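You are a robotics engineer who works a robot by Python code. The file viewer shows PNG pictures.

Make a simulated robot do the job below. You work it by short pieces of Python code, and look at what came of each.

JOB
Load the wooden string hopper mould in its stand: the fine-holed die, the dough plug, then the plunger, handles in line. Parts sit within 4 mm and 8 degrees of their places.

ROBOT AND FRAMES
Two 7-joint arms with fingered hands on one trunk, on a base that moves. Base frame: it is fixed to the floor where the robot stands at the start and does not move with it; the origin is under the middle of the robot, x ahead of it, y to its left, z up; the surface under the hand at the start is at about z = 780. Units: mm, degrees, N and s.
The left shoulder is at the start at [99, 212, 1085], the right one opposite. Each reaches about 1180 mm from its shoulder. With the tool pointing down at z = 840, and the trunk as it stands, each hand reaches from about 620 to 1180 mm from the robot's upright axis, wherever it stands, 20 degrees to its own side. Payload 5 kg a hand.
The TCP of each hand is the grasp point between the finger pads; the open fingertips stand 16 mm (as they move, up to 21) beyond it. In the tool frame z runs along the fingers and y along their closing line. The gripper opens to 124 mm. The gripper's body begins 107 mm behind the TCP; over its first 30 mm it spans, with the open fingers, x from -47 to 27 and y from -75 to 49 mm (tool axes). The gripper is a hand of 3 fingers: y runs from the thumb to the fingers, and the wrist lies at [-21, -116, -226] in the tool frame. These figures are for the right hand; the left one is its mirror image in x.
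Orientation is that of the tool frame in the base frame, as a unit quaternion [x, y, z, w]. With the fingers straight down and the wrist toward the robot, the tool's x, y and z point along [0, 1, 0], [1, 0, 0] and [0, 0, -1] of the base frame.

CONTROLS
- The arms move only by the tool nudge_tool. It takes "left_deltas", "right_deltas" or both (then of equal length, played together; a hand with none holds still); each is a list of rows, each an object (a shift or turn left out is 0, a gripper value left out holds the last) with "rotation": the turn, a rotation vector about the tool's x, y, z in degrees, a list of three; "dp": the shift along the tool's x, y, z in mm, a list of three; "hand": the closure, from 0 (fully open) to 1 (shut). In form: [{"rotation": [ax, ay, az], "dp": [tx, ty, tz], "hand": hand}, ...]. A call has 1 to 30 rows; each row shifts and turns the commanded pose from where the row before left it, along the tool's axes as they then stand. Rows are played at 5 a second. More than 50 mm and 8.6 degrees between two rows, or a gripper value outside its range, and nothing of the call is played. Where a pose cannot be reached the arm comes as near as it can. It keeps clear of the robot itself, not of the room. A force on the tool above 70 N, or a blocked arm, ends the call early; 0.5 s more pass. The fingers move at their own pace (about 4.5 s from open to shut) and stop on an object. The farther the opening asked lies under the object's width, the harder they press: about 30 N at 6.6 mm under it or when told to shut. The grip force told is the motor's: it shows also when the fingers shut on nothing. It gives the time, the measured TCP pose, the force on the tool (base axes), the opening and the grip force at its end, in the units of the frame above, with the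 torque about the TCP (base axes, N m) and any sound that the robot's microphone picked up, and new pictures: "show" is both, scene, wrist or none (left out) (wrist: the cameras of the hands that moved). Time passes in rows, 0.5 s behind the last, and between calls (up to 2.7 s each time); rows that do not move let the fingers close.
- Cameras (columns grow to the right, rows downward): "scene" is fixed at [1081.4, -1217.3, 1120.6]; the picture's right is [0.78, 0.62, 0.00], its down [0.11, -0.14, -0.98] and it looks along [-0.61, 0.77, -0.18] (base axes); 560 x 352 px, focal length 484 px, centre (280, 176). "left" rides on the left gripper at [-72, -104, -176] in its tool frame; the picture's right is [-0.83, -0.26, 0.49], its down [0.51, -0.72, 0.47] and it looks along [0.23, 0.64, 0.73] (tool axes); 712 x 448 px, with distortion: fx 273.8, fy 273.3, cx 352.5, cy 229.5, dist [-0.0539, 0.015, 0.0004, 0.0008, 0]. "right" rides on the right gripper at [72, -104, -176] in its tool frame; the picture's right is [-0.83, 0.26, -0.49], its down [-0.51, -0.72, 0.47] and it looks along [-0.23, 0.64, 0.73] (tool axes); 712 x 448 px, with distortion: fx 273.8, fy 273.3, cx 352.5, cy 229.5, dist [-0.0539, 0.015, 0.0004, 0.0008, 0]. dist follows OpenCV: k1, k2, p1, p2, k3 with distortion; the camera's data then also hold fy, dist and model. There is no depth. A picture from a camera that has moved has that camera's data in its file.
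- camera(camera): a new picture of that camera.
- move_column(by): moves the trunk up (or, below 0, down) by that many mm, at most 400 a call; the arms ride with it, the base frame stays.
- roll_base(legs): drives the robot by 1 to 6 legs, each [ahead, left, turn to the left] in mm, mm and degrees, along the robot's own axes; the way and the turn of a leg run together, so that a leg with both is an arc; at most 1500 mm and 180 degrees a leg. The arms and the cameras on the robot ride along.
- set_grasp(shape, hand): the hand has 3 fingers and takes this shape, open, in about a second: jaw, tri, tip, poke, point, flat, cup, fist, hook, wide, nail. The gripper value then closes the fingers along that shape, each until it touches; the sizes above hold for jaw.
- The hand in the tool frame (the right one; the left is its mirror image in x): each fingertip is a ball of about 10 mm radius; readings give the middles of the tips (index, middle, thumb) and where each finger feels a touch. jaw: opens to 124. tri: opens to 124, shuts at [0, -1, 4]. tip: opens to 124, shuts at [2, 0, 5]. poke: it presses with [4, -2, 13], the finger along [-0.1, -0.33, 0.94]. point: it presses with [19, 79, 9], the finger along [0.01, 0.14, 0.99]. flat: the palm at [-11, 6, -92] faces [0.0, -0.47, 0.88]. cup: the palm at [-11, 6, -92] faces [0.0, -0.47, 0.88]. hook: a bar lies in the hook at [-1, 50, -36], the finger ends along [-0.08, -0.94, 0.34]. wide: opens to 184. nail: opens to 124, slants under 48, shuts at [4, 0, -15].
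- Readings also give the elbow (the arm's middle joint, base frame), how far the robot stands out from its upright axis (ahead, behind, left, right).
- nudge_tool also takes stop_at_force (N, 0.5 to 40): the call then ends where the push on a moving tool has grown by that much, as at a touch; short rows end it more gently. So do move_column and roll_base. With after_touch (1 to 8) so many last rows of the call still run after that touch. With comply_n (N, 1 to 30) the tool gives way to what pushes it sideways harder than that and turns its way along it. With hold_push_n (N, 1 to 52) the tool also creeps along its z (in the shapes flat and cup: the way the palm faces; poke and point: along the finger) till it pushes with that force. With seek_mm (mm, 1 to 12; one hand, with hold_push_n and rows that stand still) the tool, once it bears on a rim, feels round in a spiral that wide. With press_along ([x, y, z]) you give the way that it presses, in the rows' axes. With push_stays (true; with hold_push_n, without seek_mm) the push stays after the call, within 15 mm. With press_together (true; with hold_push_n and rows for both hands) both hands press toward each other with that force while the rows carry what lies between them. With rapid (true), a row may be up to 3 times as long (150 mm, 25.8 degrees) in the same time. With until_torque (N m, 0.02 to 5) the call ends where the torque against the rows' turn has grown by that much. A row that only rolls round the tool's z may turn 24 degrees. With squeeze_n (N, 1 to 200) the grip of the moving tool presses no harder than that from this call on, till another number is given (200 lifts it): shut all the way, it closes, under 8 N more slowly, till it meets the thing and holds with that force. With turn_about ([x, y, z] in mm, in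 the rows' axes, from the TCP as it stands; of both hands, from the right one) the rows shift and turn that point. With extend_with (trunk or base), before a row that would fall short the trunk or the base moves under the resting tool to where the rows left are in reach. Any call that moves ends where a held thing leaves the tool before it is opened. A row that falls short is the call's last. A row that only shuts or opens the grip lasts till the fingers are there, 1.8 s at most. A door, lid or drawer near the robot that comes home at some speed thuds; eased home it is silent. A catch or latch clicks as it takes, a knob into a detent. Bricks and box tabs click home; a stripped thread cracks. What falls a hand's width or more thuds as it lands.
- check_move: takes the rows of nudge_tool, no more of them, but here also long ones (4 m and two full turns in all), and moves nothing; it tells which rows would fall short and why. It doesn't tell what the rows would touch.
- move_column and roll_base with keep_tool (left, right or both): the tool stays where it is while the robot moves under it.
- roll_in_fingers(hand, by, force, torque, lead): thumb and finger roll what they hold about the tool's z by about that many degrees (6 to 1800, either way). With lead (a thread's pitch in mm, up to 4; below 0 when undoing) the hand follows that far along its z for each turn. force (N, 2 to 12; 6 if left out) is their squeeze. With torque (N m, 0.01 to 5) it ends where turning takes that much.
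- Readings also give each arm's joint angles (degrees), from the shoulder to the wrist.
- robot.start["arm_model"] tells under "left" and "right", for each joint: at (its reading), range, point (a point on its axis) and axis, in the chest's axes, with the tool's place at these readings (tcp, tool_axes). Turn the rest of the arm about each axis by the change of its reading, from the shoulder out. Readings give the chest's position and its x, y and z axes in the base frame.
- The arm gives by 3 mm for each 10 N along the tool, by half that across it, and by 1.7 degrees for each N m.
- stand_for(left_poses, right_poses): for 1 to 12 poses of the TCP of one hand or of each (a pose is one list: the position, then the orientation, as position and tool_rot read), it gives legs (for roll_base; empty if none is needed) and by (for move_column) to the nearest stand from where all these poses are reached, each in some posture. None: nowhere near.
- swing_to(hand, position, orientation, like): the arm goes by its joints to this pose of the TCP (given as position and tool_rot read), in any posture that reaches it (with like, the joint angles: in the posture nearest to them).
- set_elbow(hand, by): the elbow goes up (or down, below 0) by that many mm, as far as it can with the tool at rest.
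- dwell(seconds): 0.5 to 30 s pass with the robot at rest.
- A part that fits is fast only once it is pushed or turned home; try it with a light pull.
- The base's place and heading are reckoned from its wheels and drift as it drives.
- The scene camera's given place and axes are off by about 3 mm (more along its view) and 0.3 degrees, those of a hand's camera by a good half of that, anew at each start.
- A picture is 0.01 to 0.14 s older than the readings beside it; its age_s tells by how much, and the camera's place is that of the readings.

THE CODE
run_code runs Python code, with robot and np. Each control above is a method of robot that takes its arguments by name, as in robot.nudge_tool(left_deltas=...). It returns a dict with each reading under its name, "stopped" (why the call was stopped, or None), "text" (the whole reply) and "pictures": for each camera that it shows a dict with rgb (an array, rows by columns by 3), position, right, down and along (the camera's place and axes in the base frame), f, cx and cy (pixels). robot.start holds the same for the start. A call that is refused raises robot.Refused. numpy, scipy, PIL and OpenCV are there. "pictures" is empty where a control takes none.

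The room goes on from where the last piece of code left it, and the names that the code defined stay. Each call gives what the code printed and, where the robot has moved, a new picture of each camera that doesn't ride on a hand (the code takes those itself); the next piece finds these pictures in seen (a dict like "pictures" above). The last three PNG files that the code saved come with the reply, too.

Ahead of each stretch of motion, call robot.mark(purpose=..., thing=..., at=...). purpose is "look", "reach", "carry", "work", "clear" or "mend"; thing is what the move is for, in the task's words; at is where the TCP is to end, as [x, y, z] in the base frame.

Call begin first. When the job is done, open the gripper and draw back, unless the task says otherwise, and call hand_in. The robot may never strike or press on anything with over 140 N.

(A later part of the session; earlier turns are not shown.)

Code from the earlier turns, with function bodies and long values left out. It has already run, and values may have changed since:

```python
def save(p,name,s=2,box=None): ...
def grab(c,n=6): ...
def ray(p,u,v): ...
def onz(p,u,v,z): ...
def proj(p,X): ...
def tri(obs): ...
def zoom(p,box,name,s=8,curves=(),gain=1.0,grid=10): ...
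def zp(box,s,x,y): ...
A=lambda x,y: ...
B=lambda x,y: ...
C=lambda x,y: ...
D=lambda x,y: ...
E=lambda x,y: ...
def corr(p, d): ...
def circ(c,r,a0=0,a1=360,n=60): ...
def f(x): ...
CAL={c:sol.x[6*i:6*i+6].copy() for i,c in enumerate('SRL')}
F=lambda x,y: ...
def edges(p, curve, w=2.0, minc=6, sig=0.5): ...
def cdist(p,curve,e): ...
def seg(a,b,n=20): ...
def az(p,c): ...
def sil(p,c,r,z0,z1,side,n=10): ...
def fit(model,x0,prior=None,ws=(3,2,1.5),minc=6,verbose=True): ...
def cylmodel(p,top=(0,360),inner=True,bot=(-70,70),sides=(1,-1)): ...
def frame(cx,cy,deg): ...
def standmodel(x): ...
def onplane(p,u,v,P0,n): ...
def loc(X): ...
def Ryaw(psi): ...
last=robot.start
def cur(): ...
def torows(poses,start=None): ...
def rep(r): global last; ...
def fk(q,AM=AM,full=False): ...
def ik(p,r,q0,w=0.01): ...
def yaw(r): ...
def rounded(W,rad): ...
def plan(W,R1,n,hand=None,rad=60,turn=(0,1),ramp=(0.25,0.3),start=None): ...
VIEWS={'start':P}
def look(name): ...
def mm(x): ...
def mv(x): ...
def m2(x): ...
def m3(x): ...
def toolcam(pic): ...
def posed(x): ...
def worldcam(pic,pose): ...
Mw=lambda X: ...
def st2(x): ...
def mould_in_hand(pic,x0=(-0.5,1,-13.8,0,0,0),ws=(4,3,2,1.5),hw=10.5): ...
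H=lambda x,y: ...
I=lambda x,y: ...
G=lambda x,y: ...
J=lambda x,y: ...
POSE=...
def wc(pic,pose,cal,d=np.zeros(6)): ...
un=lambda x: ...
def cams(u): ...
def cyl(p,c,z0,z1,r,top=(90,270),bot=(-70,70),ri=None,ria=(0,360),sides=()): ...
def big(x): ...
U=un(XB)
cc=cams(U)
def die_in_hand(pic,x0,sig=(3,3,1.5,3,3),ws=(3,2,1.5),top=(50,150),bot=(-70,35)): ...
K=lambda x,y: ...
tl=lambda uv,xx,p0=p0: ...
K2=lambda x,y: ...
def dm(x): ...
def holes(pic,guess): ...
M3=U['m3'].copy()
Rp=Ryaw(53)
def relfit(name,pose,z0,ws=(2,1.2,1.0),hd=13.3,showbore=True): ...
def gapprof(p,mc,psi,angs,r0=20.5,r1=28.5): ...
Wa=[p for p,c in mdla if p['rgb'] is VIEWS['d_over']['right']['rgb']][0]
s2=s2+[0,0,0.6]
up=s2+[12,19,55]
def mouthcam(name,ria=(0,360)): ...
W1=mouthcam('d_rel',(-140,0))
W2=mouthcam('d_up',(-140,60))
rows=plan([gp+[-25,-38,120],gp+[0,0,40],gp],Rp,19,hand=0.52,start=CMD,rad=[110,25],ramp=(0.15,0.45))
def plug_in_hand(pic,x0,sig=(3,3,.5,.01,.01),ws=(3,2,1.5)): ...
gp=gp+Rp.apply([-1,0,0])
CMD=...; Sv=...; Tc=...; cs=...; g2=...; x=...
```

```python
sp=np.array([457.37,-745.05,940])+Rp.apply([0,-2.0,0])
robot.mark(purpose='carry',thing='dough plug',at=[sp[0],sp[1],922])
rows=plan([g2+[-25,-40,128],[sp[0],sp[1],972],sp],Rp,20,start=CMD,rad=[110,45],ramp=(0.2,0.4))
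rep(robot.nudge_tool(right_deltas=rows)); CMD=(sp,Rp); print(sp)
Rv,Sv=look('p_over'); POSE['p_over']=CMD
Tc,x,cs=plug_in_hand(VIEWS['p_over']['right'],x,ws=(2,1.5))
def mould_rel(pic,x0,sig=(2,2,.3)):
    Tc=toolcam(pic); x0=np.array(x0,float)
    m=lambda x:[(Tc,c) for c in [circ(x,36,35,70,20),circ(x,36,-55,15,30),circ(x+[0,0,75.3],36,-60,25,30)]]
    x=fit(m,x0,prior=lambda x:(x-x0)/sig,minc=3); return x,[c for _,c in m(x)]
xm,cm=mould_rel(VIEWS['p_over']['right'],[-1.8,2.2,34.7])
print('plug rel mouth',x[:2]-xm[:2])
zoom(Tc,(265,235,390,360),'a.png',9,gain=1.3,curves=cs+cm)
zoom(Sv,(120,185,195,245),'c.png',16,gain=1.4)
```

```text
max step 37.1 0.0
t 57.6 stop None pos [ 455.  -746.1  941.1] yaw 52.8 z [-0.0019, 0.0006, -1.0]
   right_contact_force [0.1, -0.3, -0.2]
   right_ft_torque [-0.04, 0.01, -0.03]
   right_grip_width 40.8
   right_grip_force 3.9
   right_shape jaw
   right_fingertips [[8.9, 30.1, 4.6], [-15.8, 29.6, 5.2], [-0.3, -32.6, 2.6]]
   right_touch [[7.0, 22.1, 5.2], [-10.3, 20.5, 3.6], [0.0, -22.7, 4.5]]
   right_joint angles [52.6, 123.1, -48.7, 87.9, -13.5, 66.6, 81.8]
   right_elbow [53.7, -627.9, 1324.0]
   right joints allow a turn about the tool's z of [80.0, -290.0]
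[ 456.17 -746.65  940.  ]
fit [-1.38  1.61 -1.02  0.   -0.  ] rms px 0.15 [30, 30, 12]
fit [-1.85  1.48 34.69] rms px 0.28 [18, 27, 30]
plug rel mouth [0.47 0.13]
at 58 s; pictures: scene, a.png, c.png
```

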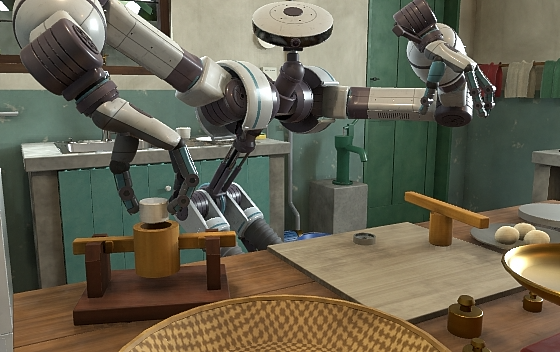

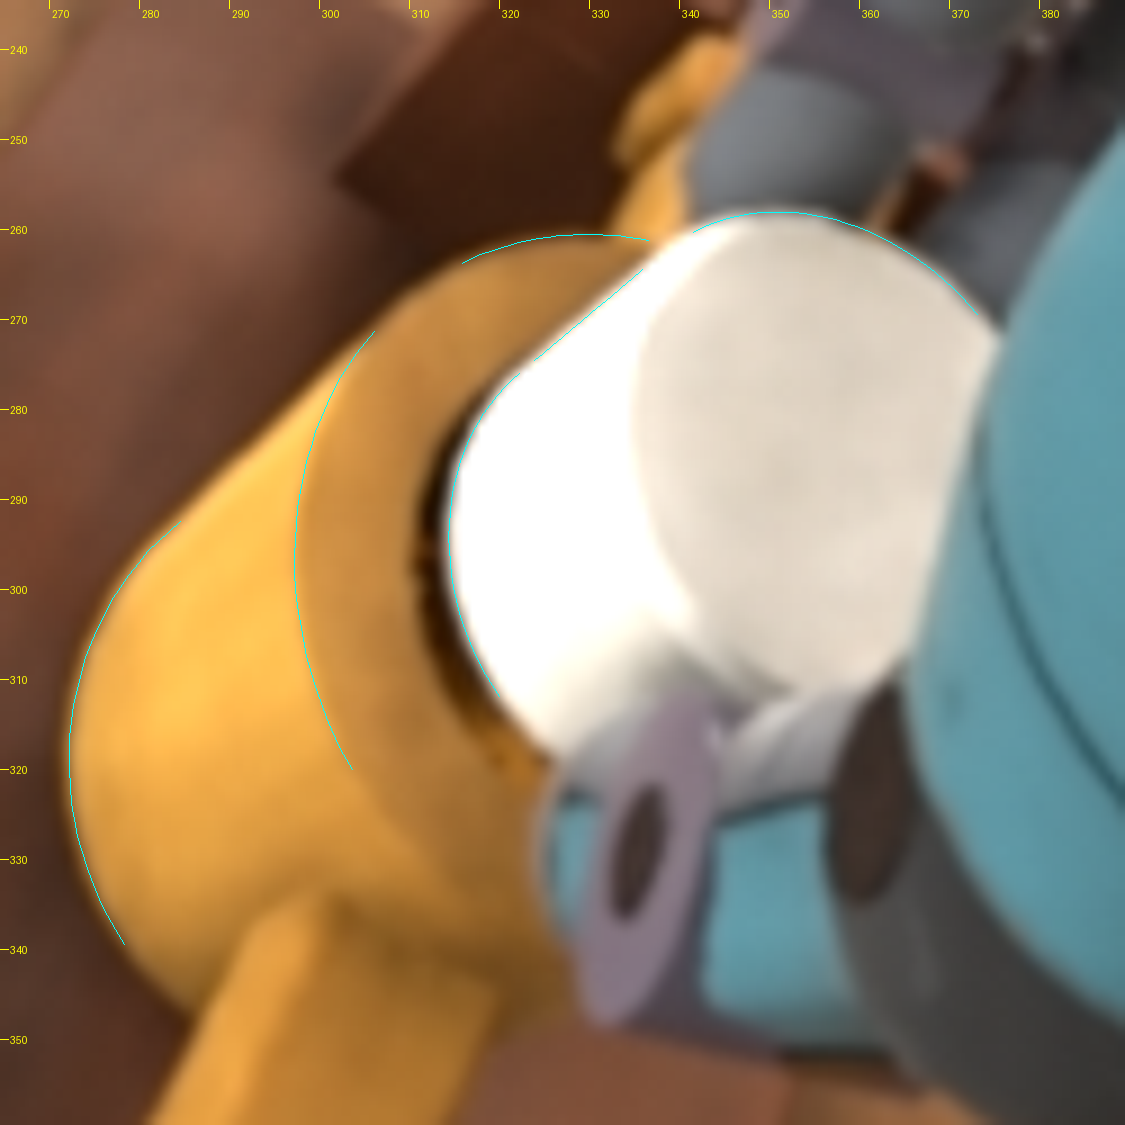

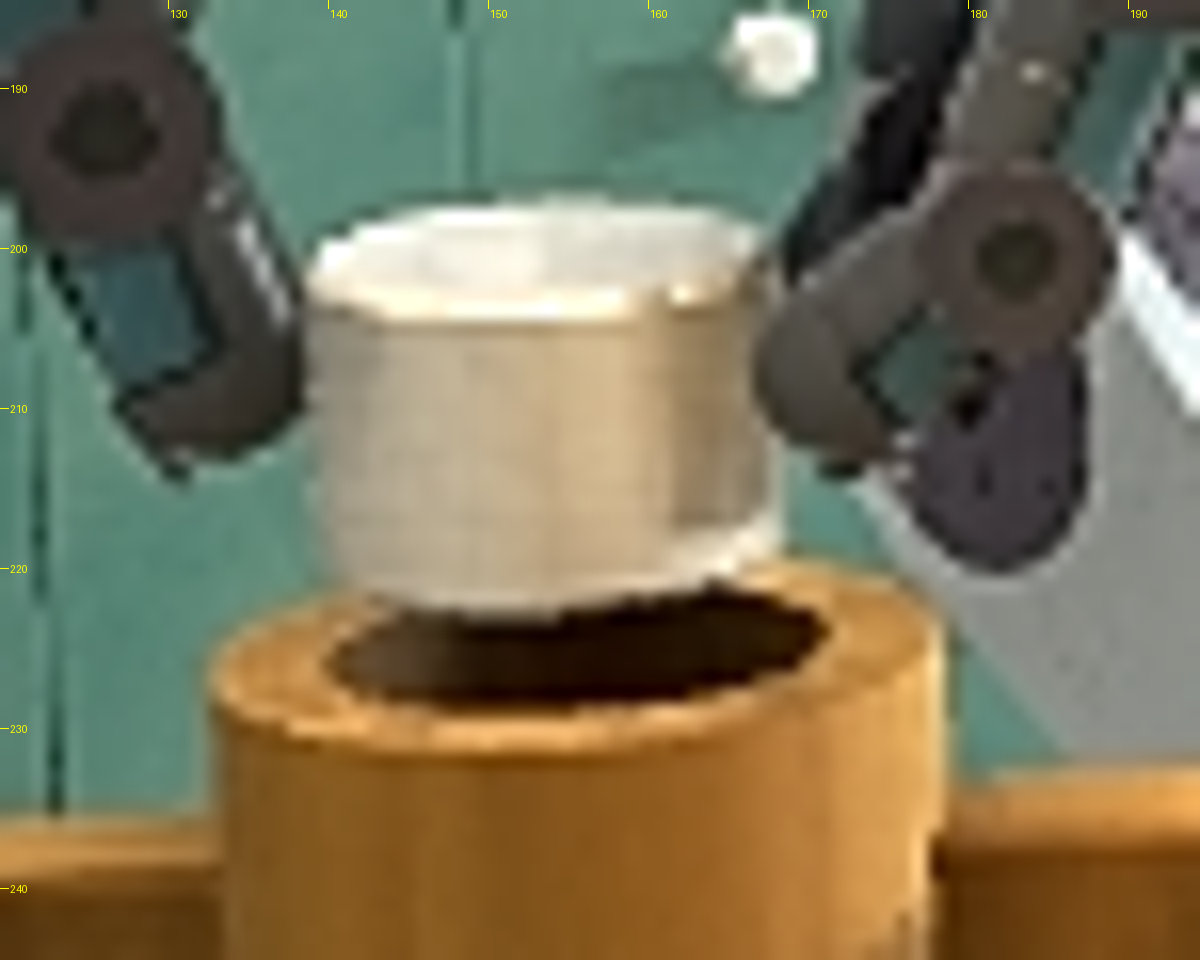

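```python
rows=[{'dp':[-0.7,0.9,1.5]},{'dp':[-0.5,0.8,2.5]},{'dp':[0,0,3.5]},{'dp':[0,0,4]},{'dp':[0,0,3.5]},{'dp':[0,0,2]},{'dp':[0,0,1]}]
rep(robot.nudge_tool(right_deltas=rows,stop_at_force=4)); sp2=sp+Rp.apply([-1.2,1.7,18]); CMD=(sp2,Rp)
Rv,Sv=look('p_in')
zoom(Rv,(265,235,390,360),'a.png',9,gain=1.3)
zoom(Sv,(120,185,195,245),'c.png',16,gain=1.4)
```

```text
t 59.4 stop None pos [ 458.1 -745.4  922. ] yaw 52.8 z [-0.0019, 0.0006, -1.0]
   right_contact_force [0.9, -0.8, -1.1]
   right_ft_torque [-0.02, 0.02, -0.02]
   right_grip_width 40.8
   right_grip_force 3.7
   right_shape jaw
   right_fingertips [[8.9, 30.1, 4.6], [-15.8, 29.6, 5.2], [-0.3, -32.6, 2.6]]
   right_touch [[7.2, 22.2, 5.0], [-11.3, 20.8, 3.4], [-0.4, -23.2, 4.2]]
   right_joint angles [52.2, 122.1, -49.2, 88.1, -13.8, 65.2, 81.2]
   right_elbow [58.4, -631.8, 1315.0]
   right joints allow a turn about the tool's z of [80.0, -290.0]
at 59 s; pictures: scene, a.png, c.png
```

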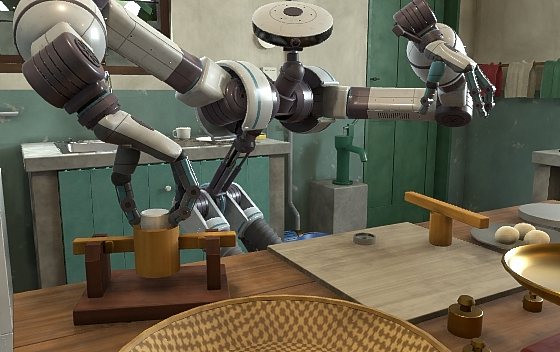

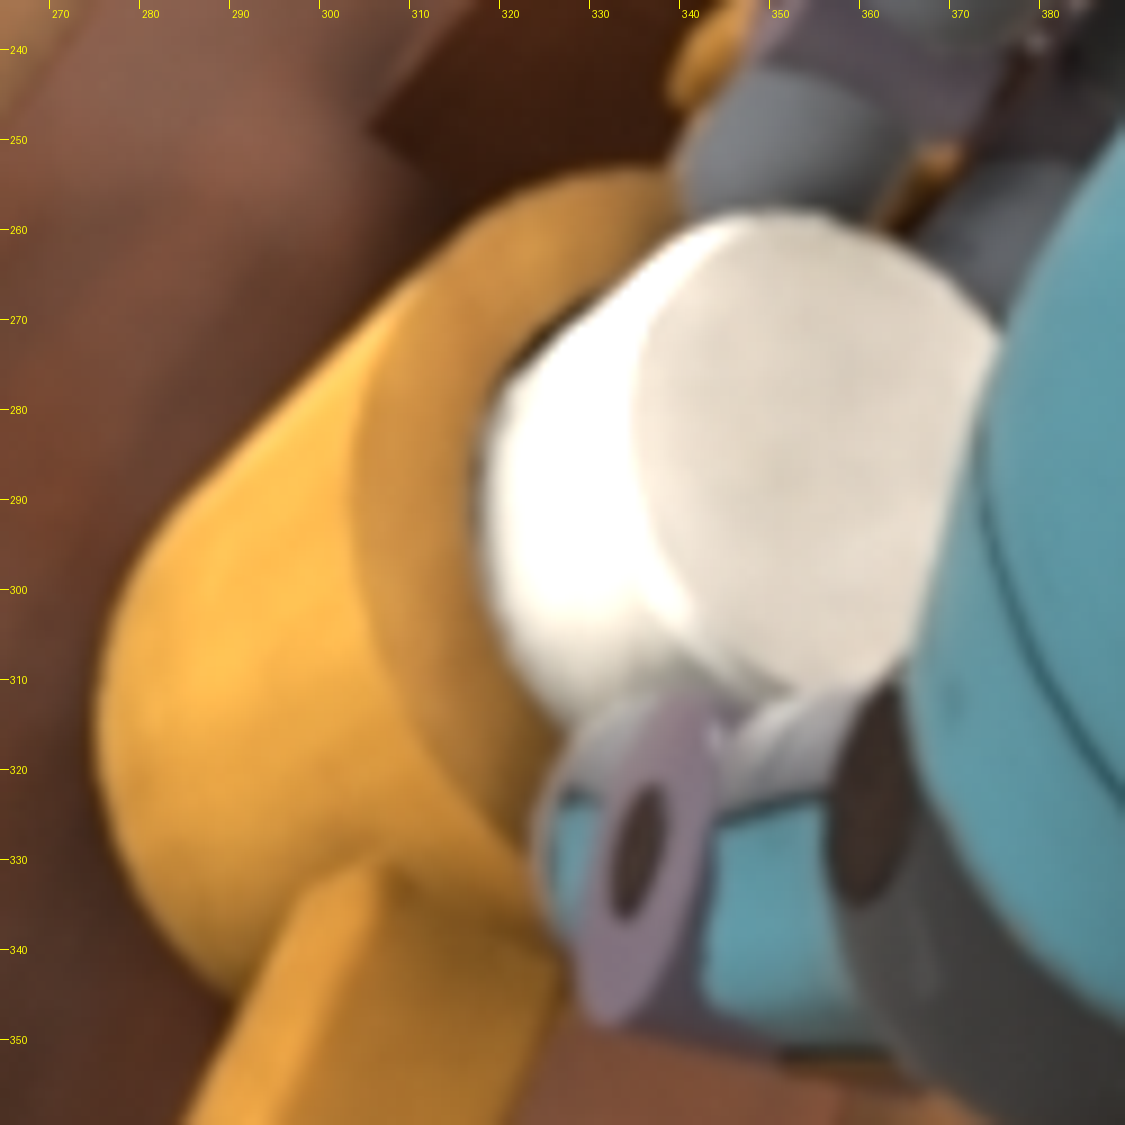

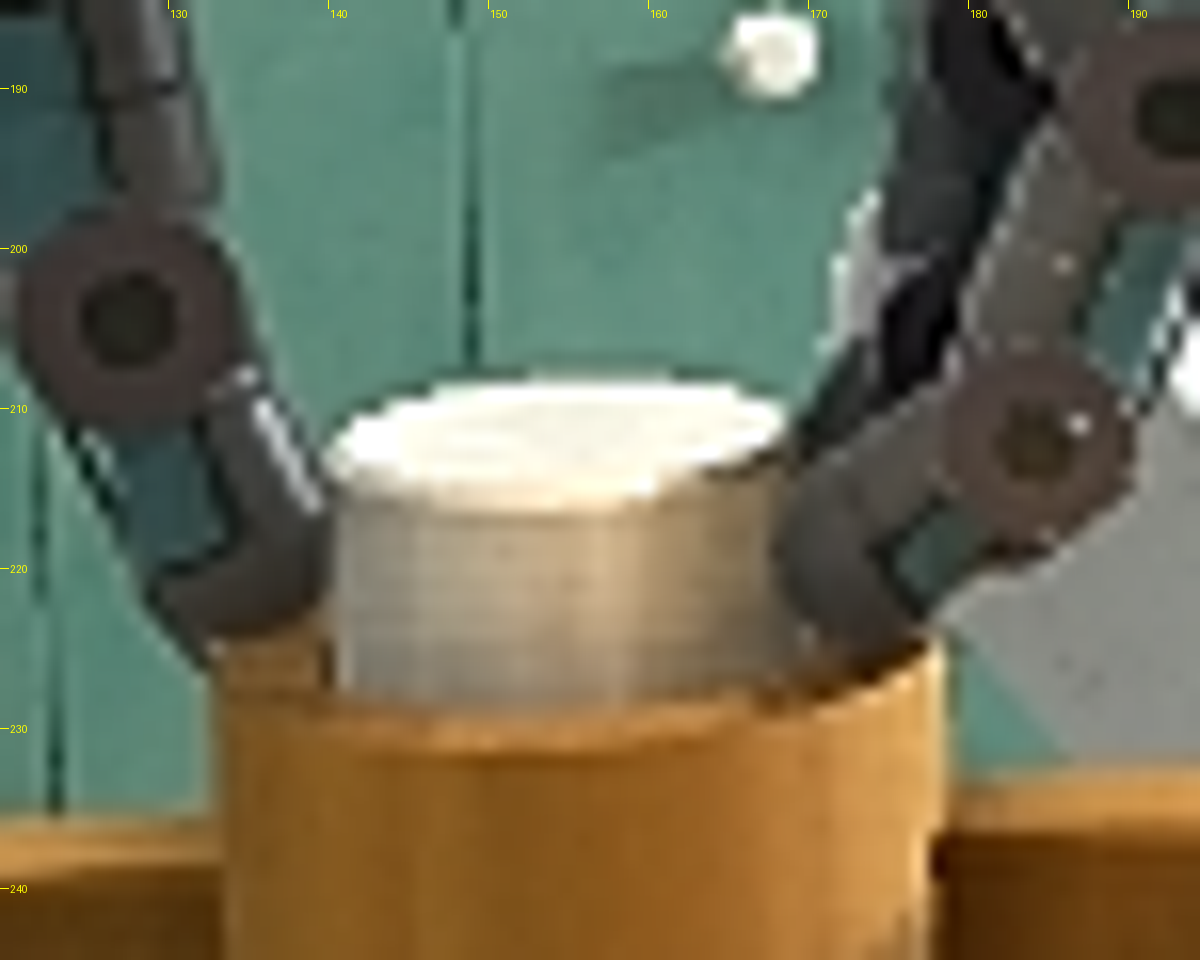

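```python
up=sp2+[10,19,55]
robot.mark(purpose='clear',thing='dough plug',at=up.tolist())
rep(robot.nudge_tool(right_deltas=[{'hand':0.57}]+plan([sp2+[0,0,35],up],Rp,4,start=CMD,rad=25,ramp=(0.5,0.2)))); CMD=(up,Rp)
Rv,Sv=look('p_up'); POSE['p_up']=CMD
W2=mouthcam('p_up',(-140,60))
zoom(W2,(260,275,370,385),'b.png',10,gain=1.1,curves=[circ(M3-[0,0,d],22.8) for d in (25,)])
# plunger model from the earlier pictures
def plm(x):
    cx,cy,th,zt,hl,hw,hh=x; Tp=frame(cx,cy,th); o=[]
    for v,a0,a1 in [('Sstart',-120,120),('start',-70,120),('m_hover',-120,50),('m_grip2',-90,120),('d_hover',-20,120)]:
        o+=[(cc[v],seg(Tp(a0,-hw,zt),Tp(a1,-hw,zt),30))]
        if a0<-50:o+=[(cc[v],seg(Tp(a0,hw,zt-hh),Tp(-40,hw,zt-hh),15))]
        if a1>60:o+=[(cc[v],seg(Tp(50,hw,zt-hh),Tp(a1,hw,zt-hh),15))]
    o+=[(cc['L'],seg(Tp(-120,s*hw,zt),Tp(120,s*hw,zt),30)) for s in(1,-1)]+[(cc['L'],seg(Tp(s*hl,7,zt),Tp(s*hl,-7,zt),8)) for s in(1,-1)]
    return o
xp=fit(plm,[733.9,-203.7,-33,881,127,10.5,20],prior=lambda x:(x[:2]-U['pl'][:2])/0.3)
def hm(x):
    Tq=frame(x[0],x[1],x[2]); zh=M3[2]-17.6
    return [(W2,circ([x[0],x[1],M3[2]],24.7,az(W2,M3)-140,az(W2,M3)+60))]+[(W2,seg(Tq(a,10.5,zh),Tq(b,10.5,zh),12)) for a,b in [(42,62),(-42,-62)]]+[(cc['m_free'],seg(Tq(a,-10.5,zh),Tq(b,-10.5,zh),12)) for a,b in [(-42,-62),(-82,-122)]]+[(Wa,seg(Tq(a,10.5,zh),Tq(b,10.5,zh),12)) for a,b in [(-50,-62),(-82,-110)]]
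xh=fit(hm,[M3[0],M3[1],47.8])
save(Rv,'a.png',2)
```

```text
max step 23.3 0.0
t 61.8 stop None pos [ 467.8 -728.3  977.5] yaw 52.8 z [-0.0019, 0.0006, -1.0]
   right_contact_force [-0.1, -0.1, -0.2]
   right_ft_torque [0.01, 0.0, -0.02]
   right_grip_width 51.2
   right_grip_force 0.1
   right_shape jaw
   right_fingertips [[8.8, 35.9, 4.3], [-15.9, 36.9, 4.6], [-0.4, -36.4, 4.3]]
   right_joint angles [52.3, 125.3, -45.2, 89.2, -13.4, 67.5, 85.3]
   right_elbow [51.8, -617.1, 1338.1]
   right joints allow a turn about the tool's z of [70.0, -290.0]
fit [-0.85  0.22 -1.06] rms px 0.23 [17, 16, 40]
fit [ 733.91 -204.11  -33.15  878.4   128.3    10.84   19.58] rms px 0.42 [30, 15, 15, 29, 15, 15, 28, 15, 26, 15, 15, 29, 13, 30, 30, 8, 8]
fit [ 457.64 -746.21   47.72] rms px 0.43 [60, 10, 0, 12, 12, 0, 9]
at 62 s; pictures: scene, b.png, a.png
```

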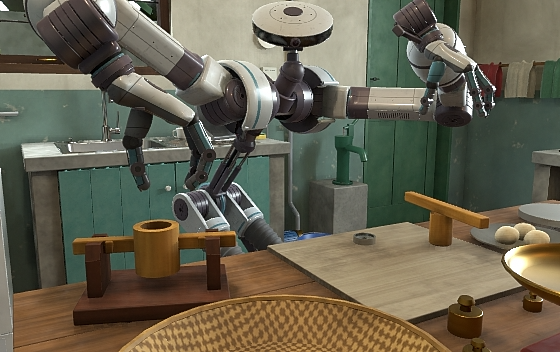

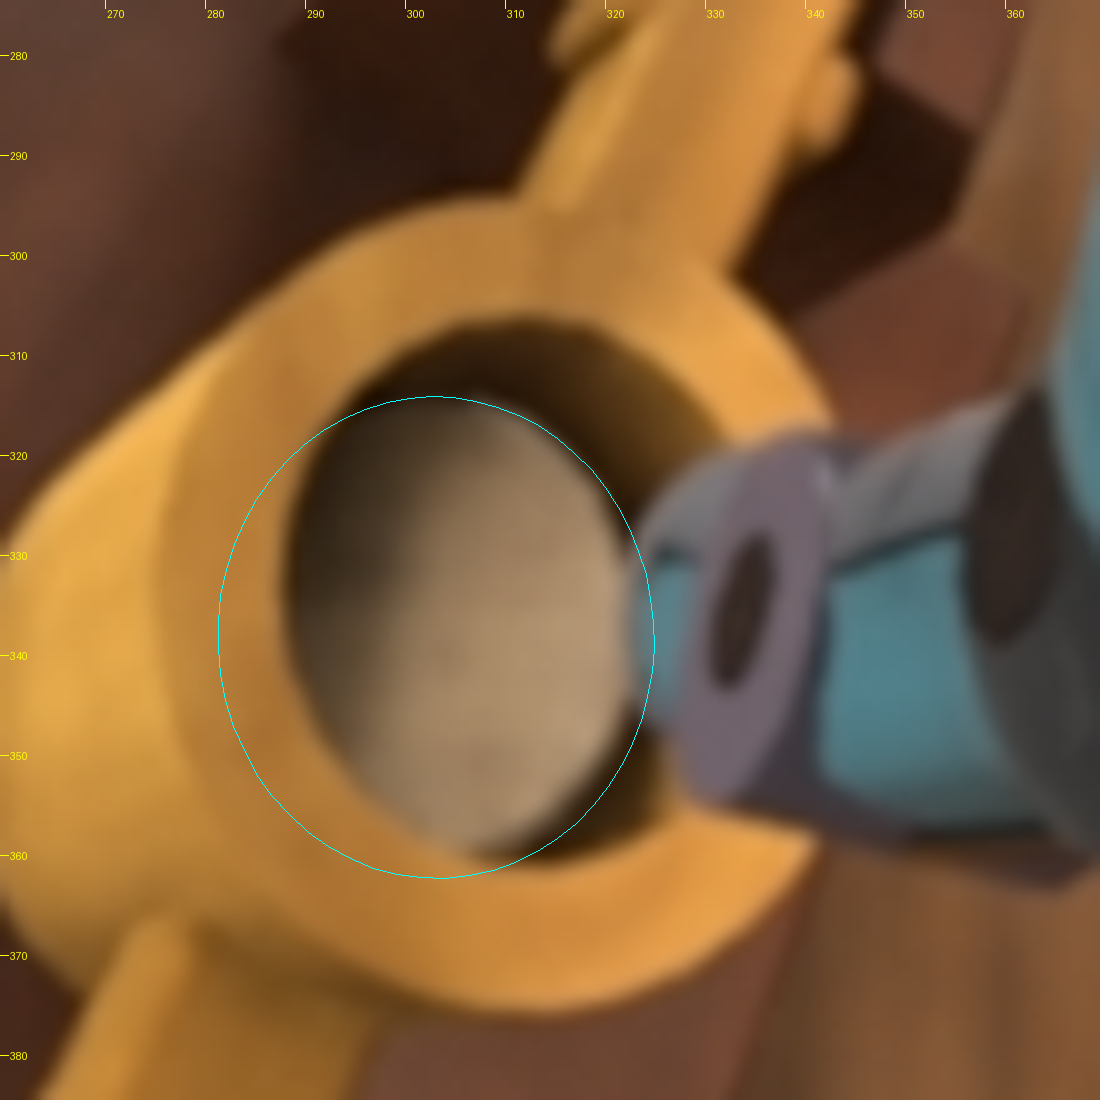

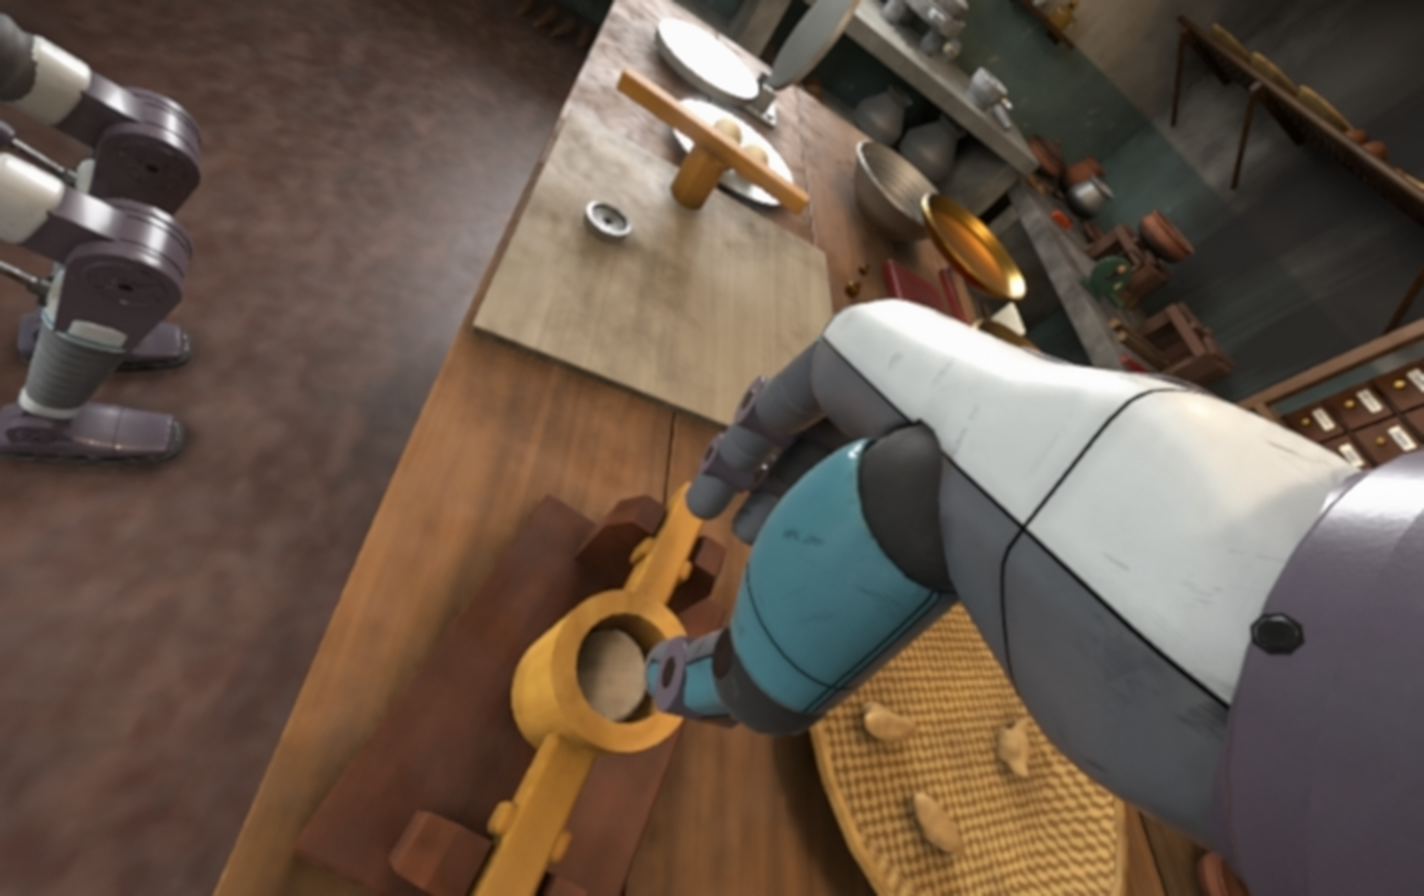

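```python
Rq=Ryaw(56.85); gq=np.array([733.9+1.3,-204.0-1.0,877.0])+Rq.apply([1.7,0,0])
robot.mark(purpose='reach',thing='plunger',at=gq.tolist())
rows=plan([gq+[-18,-36,95],gq+[0,0,45],gq],Rq,22,hand=(0.57,0.65),start=CMD,rad=[110,22],turn=(0,0.7),ramp=(0.15,0.45))
rep(robot.nudge_tool(right_deltas=rows)); CMD=(gq,Rq); print(gq)
Rv,Sv=look('q_low'); POSE['q_low']=CMD
def plunger_in_hand(pic,x0,sig=(3,3,.7,.01,.01,2),ws=(4,3,2,1.5)):
    Tc=toolcam(pic); x0=np.array(x0,float)
    def m(x):
        F=posed(x); hw=10.8; r=24.0; a=0.47
        return [(Tc,F(c)) for c in [seg([122,hw,0],[25,hw,0],30),seg([122,-hw,19.6],[55,-hw,19.6],25),seg([128.3,7,0],[128.3,-7,0],8),circ([0,0,88.1],r,-80,10,30)]]
    x=fit(m,x0,prior=lambda x:(x-x0)/sig,ws=ws,minc=3); return Tc,x,[c for _,c in m(x)]
Tc,x,cs=plunger_in_hand(VIEWS['q_low']['right'],[-1.7,0,-1.4,0,0,0])
zoom(Tc,(170,160,500,380),'a.png',4,gain=1.2,curves=cs)
zoom(Sv,(395,165,505,255),'c.png',12,gain=1.3)
```

```text
max step 42.0 0.3
t 66.5 stop None pos [ 732.4 -203.5  877.7] yaw 56.76 z [-0.0019, 0.0006, -1.0]
   right_contact_force [-1.0, 0.0, -0.1]
   right_ft_torque [0.02, 0.0, 0.0]
   right_grip_width 44.2
   right_grip_force 0.0
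   right_shape jaw
   right_fingertips [[9.2, 31.9, 4.3], [-16.1, 31.2, 4.3], [-0.4, -32.2, 4.1]]
   right_joint angles [-4.9, 140.8, 22.0, 108.4, -24.0, 22.0, 130.7]
   right_elbow [374.0, -505.5, 1349.3]
   right joints allow a turn about the tool's z of [10.0, -140.0]
[ 733.78 -204.07  877.  ]
fit [-2.24 -0.8  -0.11  0.   -0.   -0.07] rms px 0.19 [30, 25, 8, 30]
at 67 s; pictures: scene, a.png, c.png
```

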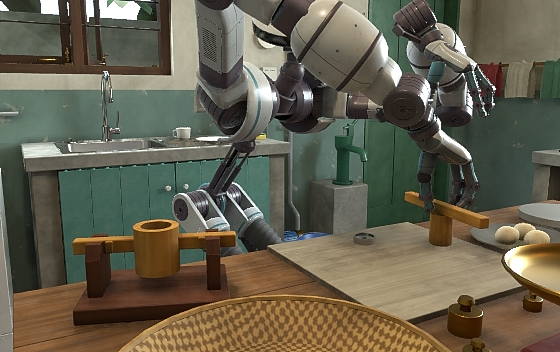

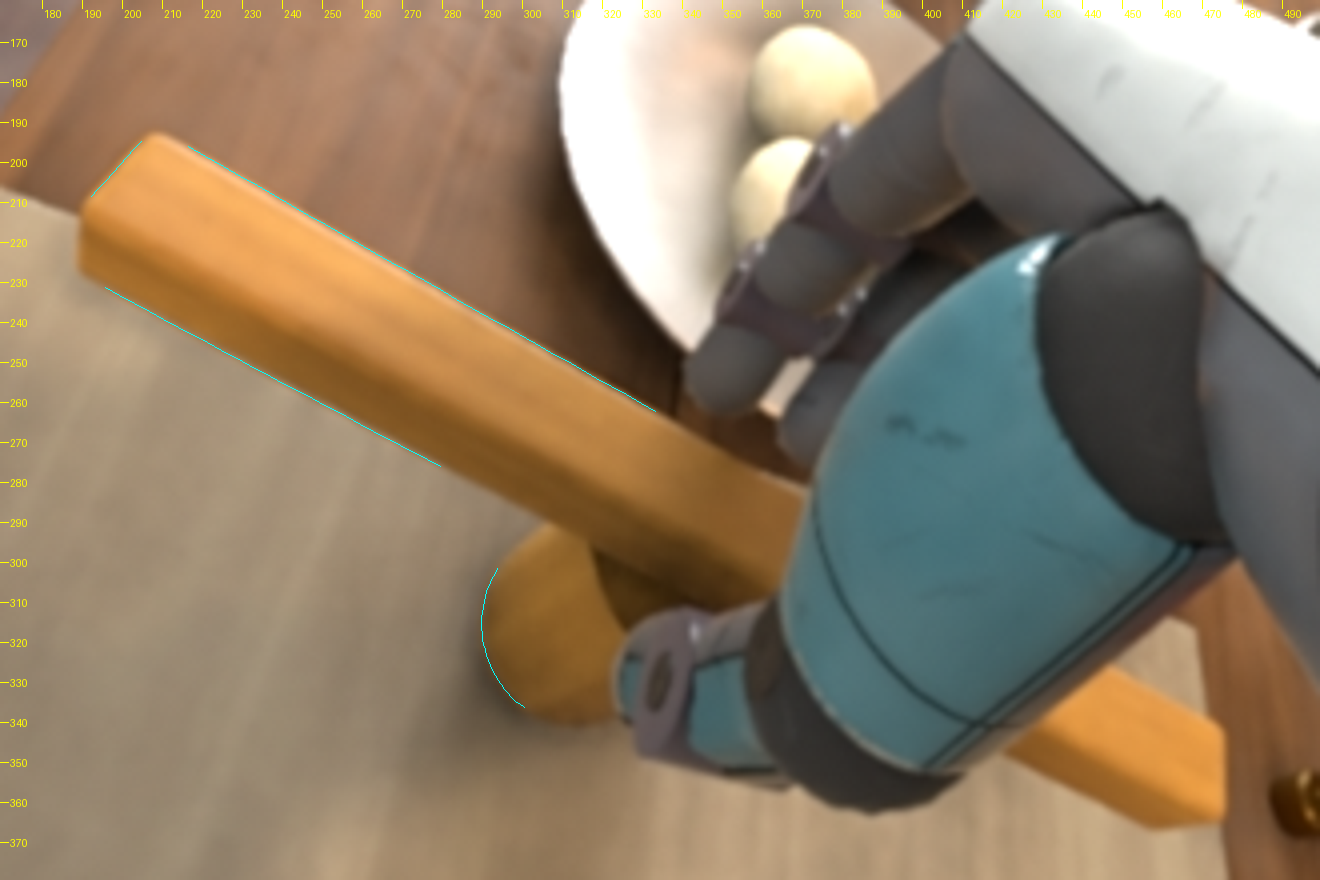

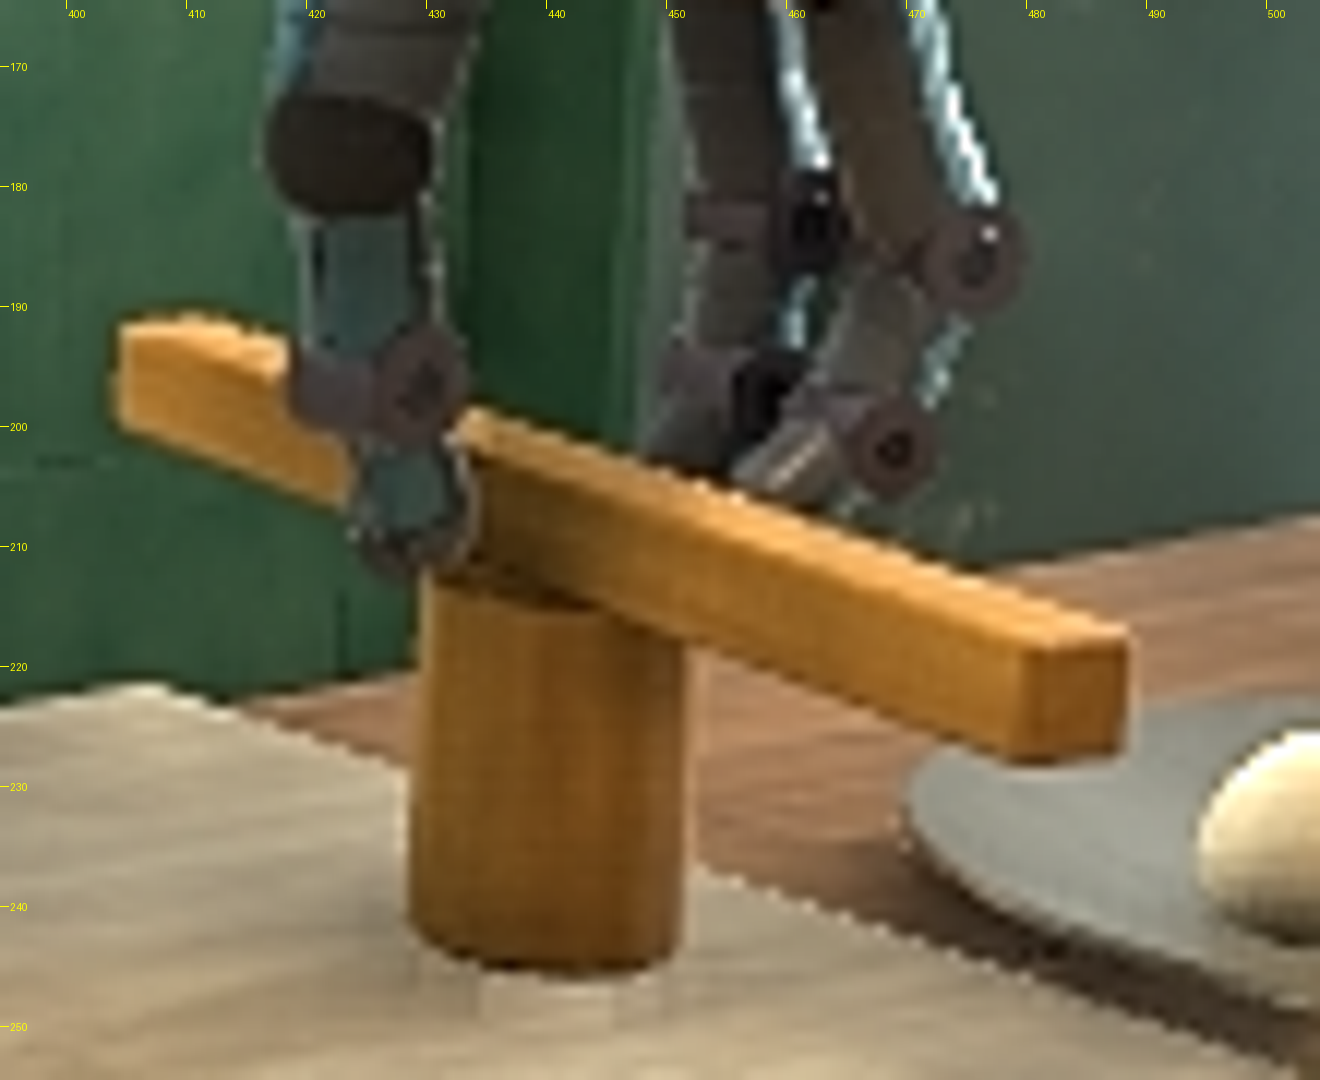

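```python
gq=gq+Rq.apply([0,-0.5,1.3])
rep(robot.nudge_tool(right_deltas=[{'dp':[0,-0.5,1.3],'hand':0.70},{'hand':0.89},{'hand':0.89}],squeeze_n=7.5)); CMD=(gq,Rq)
Rv,Sv=look('q_grip'); Tc,x,cs=plunger_in_hand(VIEWS['q_grip']['right'],[-2.2,0,-1.4,0,0,0],sig=(3,3,.3,2,2,2))
if last.get('right_touch') and all(t is not None for t in last['right_touch']) and last['right_grip_force']>5:
    robot.mark(purpose='carry',thing='plunger',at=[458,-746,966])
    g2=gq+[0,0,24]
    rep(robot.nudge_tool(right_deltas=plan([g2],Rq,3,start=CMD,ramp=(0.5,0.2)),squeeze_n=11)); CMD=(g2,Rq)
    Rv,Sv=look('q_lift'); Tc,x,cs=plunger_in_hand(VIEWS['q_lift']['right'],x,sig=(3,3,.3,2,2,2))
zoom(Tc,(170,160,500,380),'a.png',4,gain=1.2,curves=cs)
zoom(Sv,(395,165,505,255),'c.png',12,gain=1.3)
```

```text
t 68.3 stop None pos [ 733.  -204.   876.7] yaw 56.76 z [-0.0013, 0.0025, -1.0]
   left_mean force [0.03, 0.19, -0.1]
   right_contact_force [0.4, 0.3, -0.3]
   right_mean force [0.25, 0.09, 0.31]
   right_ft_torque [0.04, 0.0, -0.01]
   right_grip_width 18.8
   right_grip_force 7.4
   right_shape jaw
   right_fingertips [[9.1, 18.5, 5.5], [-16.2, 18.5, 3.9], [-0.2, -19.9, 3.0]]
   right_touch [[9.7, 12.3, 7.6], [-15.5, 11.3, 4.5], [0.2, -11.8, 4.4]]
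   right_joint angles [-4.9, 140.7, 21.9, 108.5, -24.0, 21.9, 130.5]
   right_elbow [370.7, -504.0, 1347.5]
   right joints allow a turn about the tool's z of [10.0, -140.0]
fit [-1.89  0.98 -1.06  0.39 -0.82 -0.82] rms px 0.11 [30, 25, 8, 30]
max step 11.1 0.0
t 69.4 stop None pos [ 732.2 -204.8  899.1] yaw 56.76 z [-0.0019, 0.0006, -1.0]
   right_contact_force [0.7, 0.1, -1.8]
   right_ft_torque [-0.01, 0.01, -0.02]
   right_grip_width 16.7
   right_grip_force 11.0
   right_shape jaw
   right_fingertips [[8.5, 17.6, 5.2], [-16.3, 18.1, 4.7], [-0.2, -19.7, 3.8]]
   right_touch [[8.5, 9.9, 4.6], [-16.7, 9.7, 4.5], [0.4, -12.5, 4.0]]
   right_joint angles [-2.7, 141.0, 21.7, 108.3, -23.2, 23.9, 130.9]
   right_elbow [363.0, -501.7, 1361.6]
   right joints allow a turn about the tool's z of [10.0, -140.0]
fit [-1.8   0.95 -0.82  0.64 -0.55 -0.27] rms px 0.1 [30, 25, 8, 30]
at 69 s; pictures: scene, a.png, c.png
```

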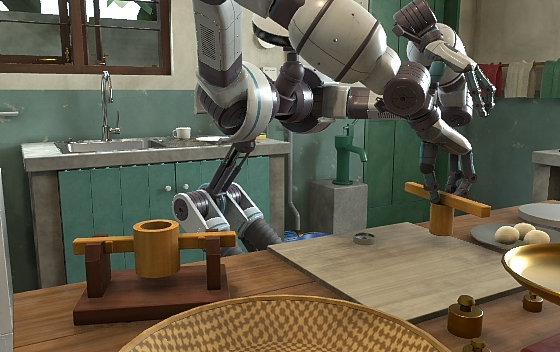

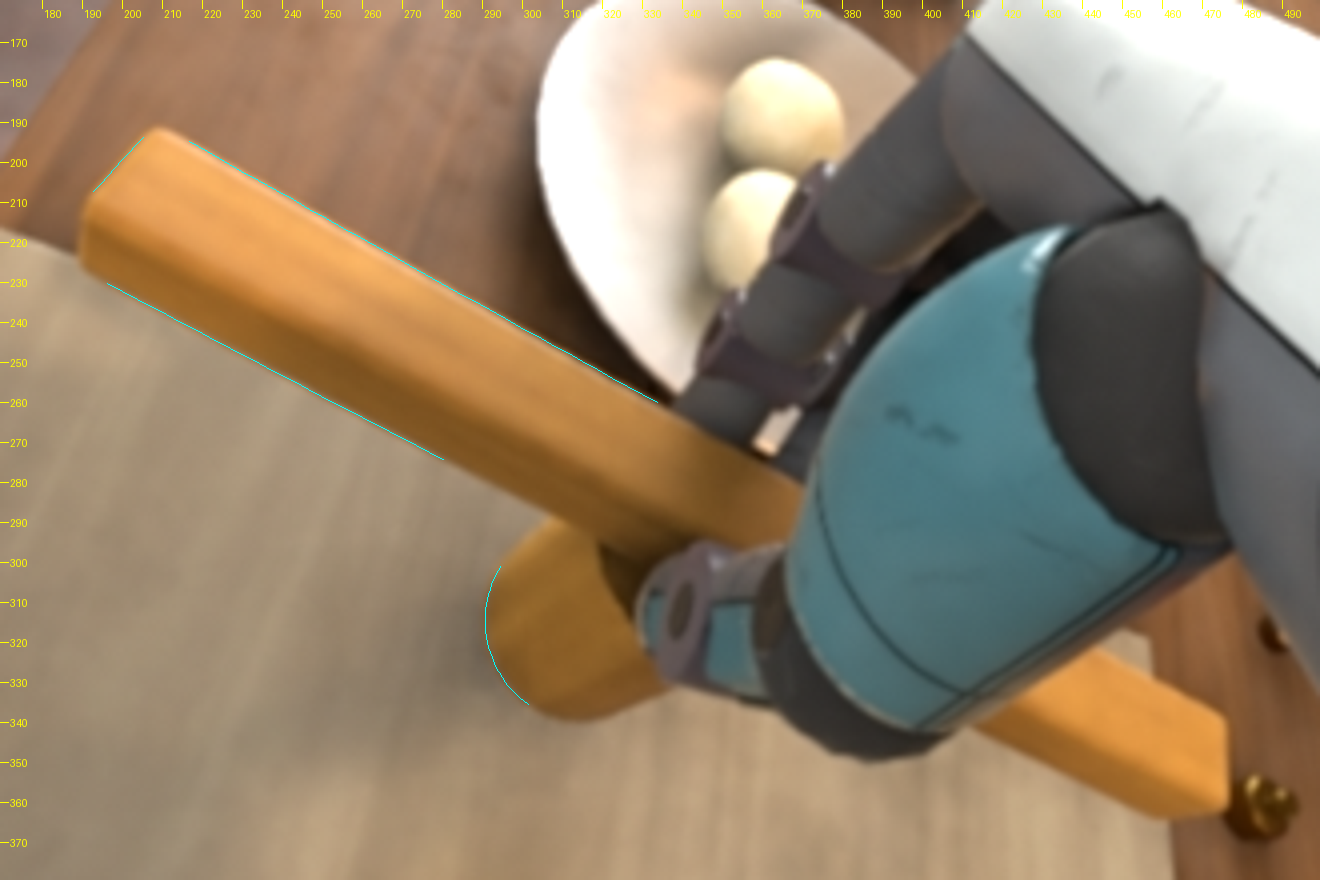

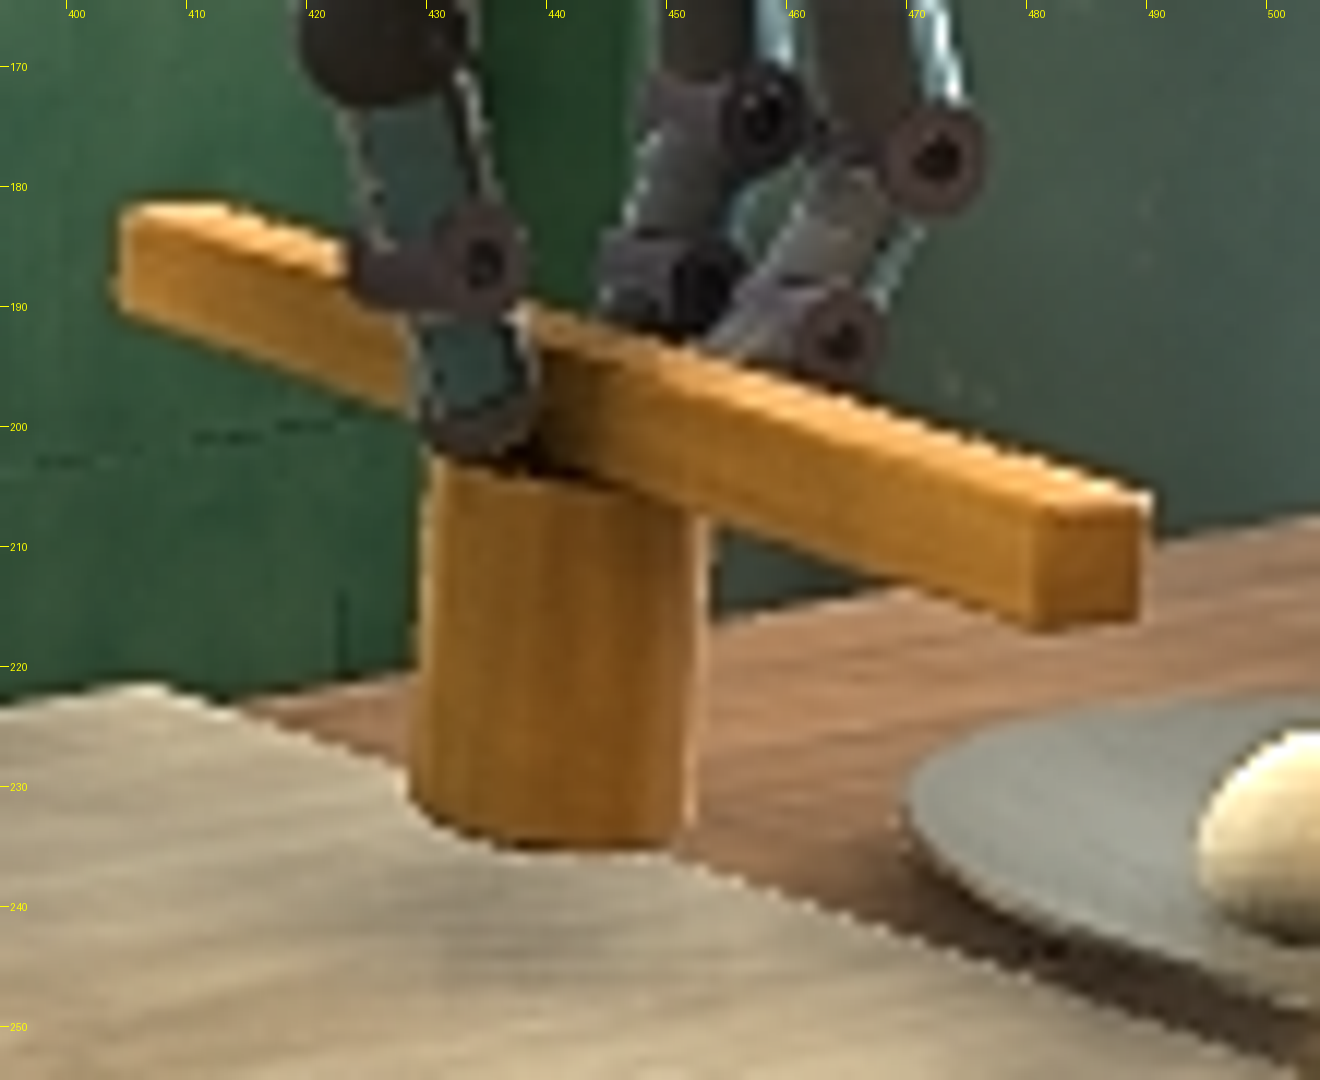

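```python
Rz=Ryaw(137.5); sq=np.array([M3[0]+0.9,M3[1],997.5])-Rz.apply([-2.6,0,0])
rows=plan([g2+[-35,-70,128],[sq[0],sq[1],1030],sq],Rz,27,start=CMD,rad=[120,45],turn=(0.1,0.8),ramp=(0.2,0.38))
ck=robot.check_move(right_deltas=rows)['text']; print(ck)
if ck.startswith('every row'):
    robot.mark(purpose='carry',thing='plunger',at=[sq[0],sq[1],965])
    rep(robot.nudge_tool(right_deltas=rows)); CMD=(sq,Rz); print(sq)
    Rv,Sv=look('q_over'); POSE['q_over']=CMD
    Tc,x,cs=plunger_in_hand(VIEWS['q_over']['right'],x,sig=(3,3,.3,2,2,2),ws=(2,1.5))
    zoom(Tc,(235,270,365,385),'a.png',10,gain=1.6)
    zoom(Sv,(115,165,195,245),'c.png',14,gain=1.5); save(Rv,'b.png',2)
```

```text
max step 35.4 5.3
every row is in reach
right fingertips at the last pose, as now bent (base frame): [[437.0, -743.0, 993.0], [454.0, -724.0, 993.0], [471.0, -761.0, 994.0]]
t 75.1 stop None pos [ 455.6 -748.   996.3] yaw 137.18 z [-0.0008, 0.0018, -1.0]
   right_contact_force [0.7, -0.8, -2.1]
   right_ft_torque [-0.01, 0.02, 0.01]
   right_grip_width 16.7
   right_grip_force 10.9
   right_shape jaw
   right_fingertips [[8.5, 17.6, 5.2], [-14.0, 17.1, 4.1], [-0.2, -19.7, 3.8]]
   right_touch [[8.8, 10.5, 4.4], [-15.0, 9.9, 3.9], [0.3, -12.1, 4.0]]
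   right_joint angles [27.7, 122.7, -19.5, 77.0, -37.4, 108.4, 20.5]
   right_elbow [170.8, -620.8, 1327.8]
   right joints allow a turn about the tool's z of [150.0, -200.0]
[ 456.77 -748.09  997.5 ]
fit [-1.83  0.57 -0.88  0.12 -0.07 -0.28] rms px 0.21 [30, 25, 8, 26]
at 75 s; pictures: scene, a.png, c.png, b.png
```

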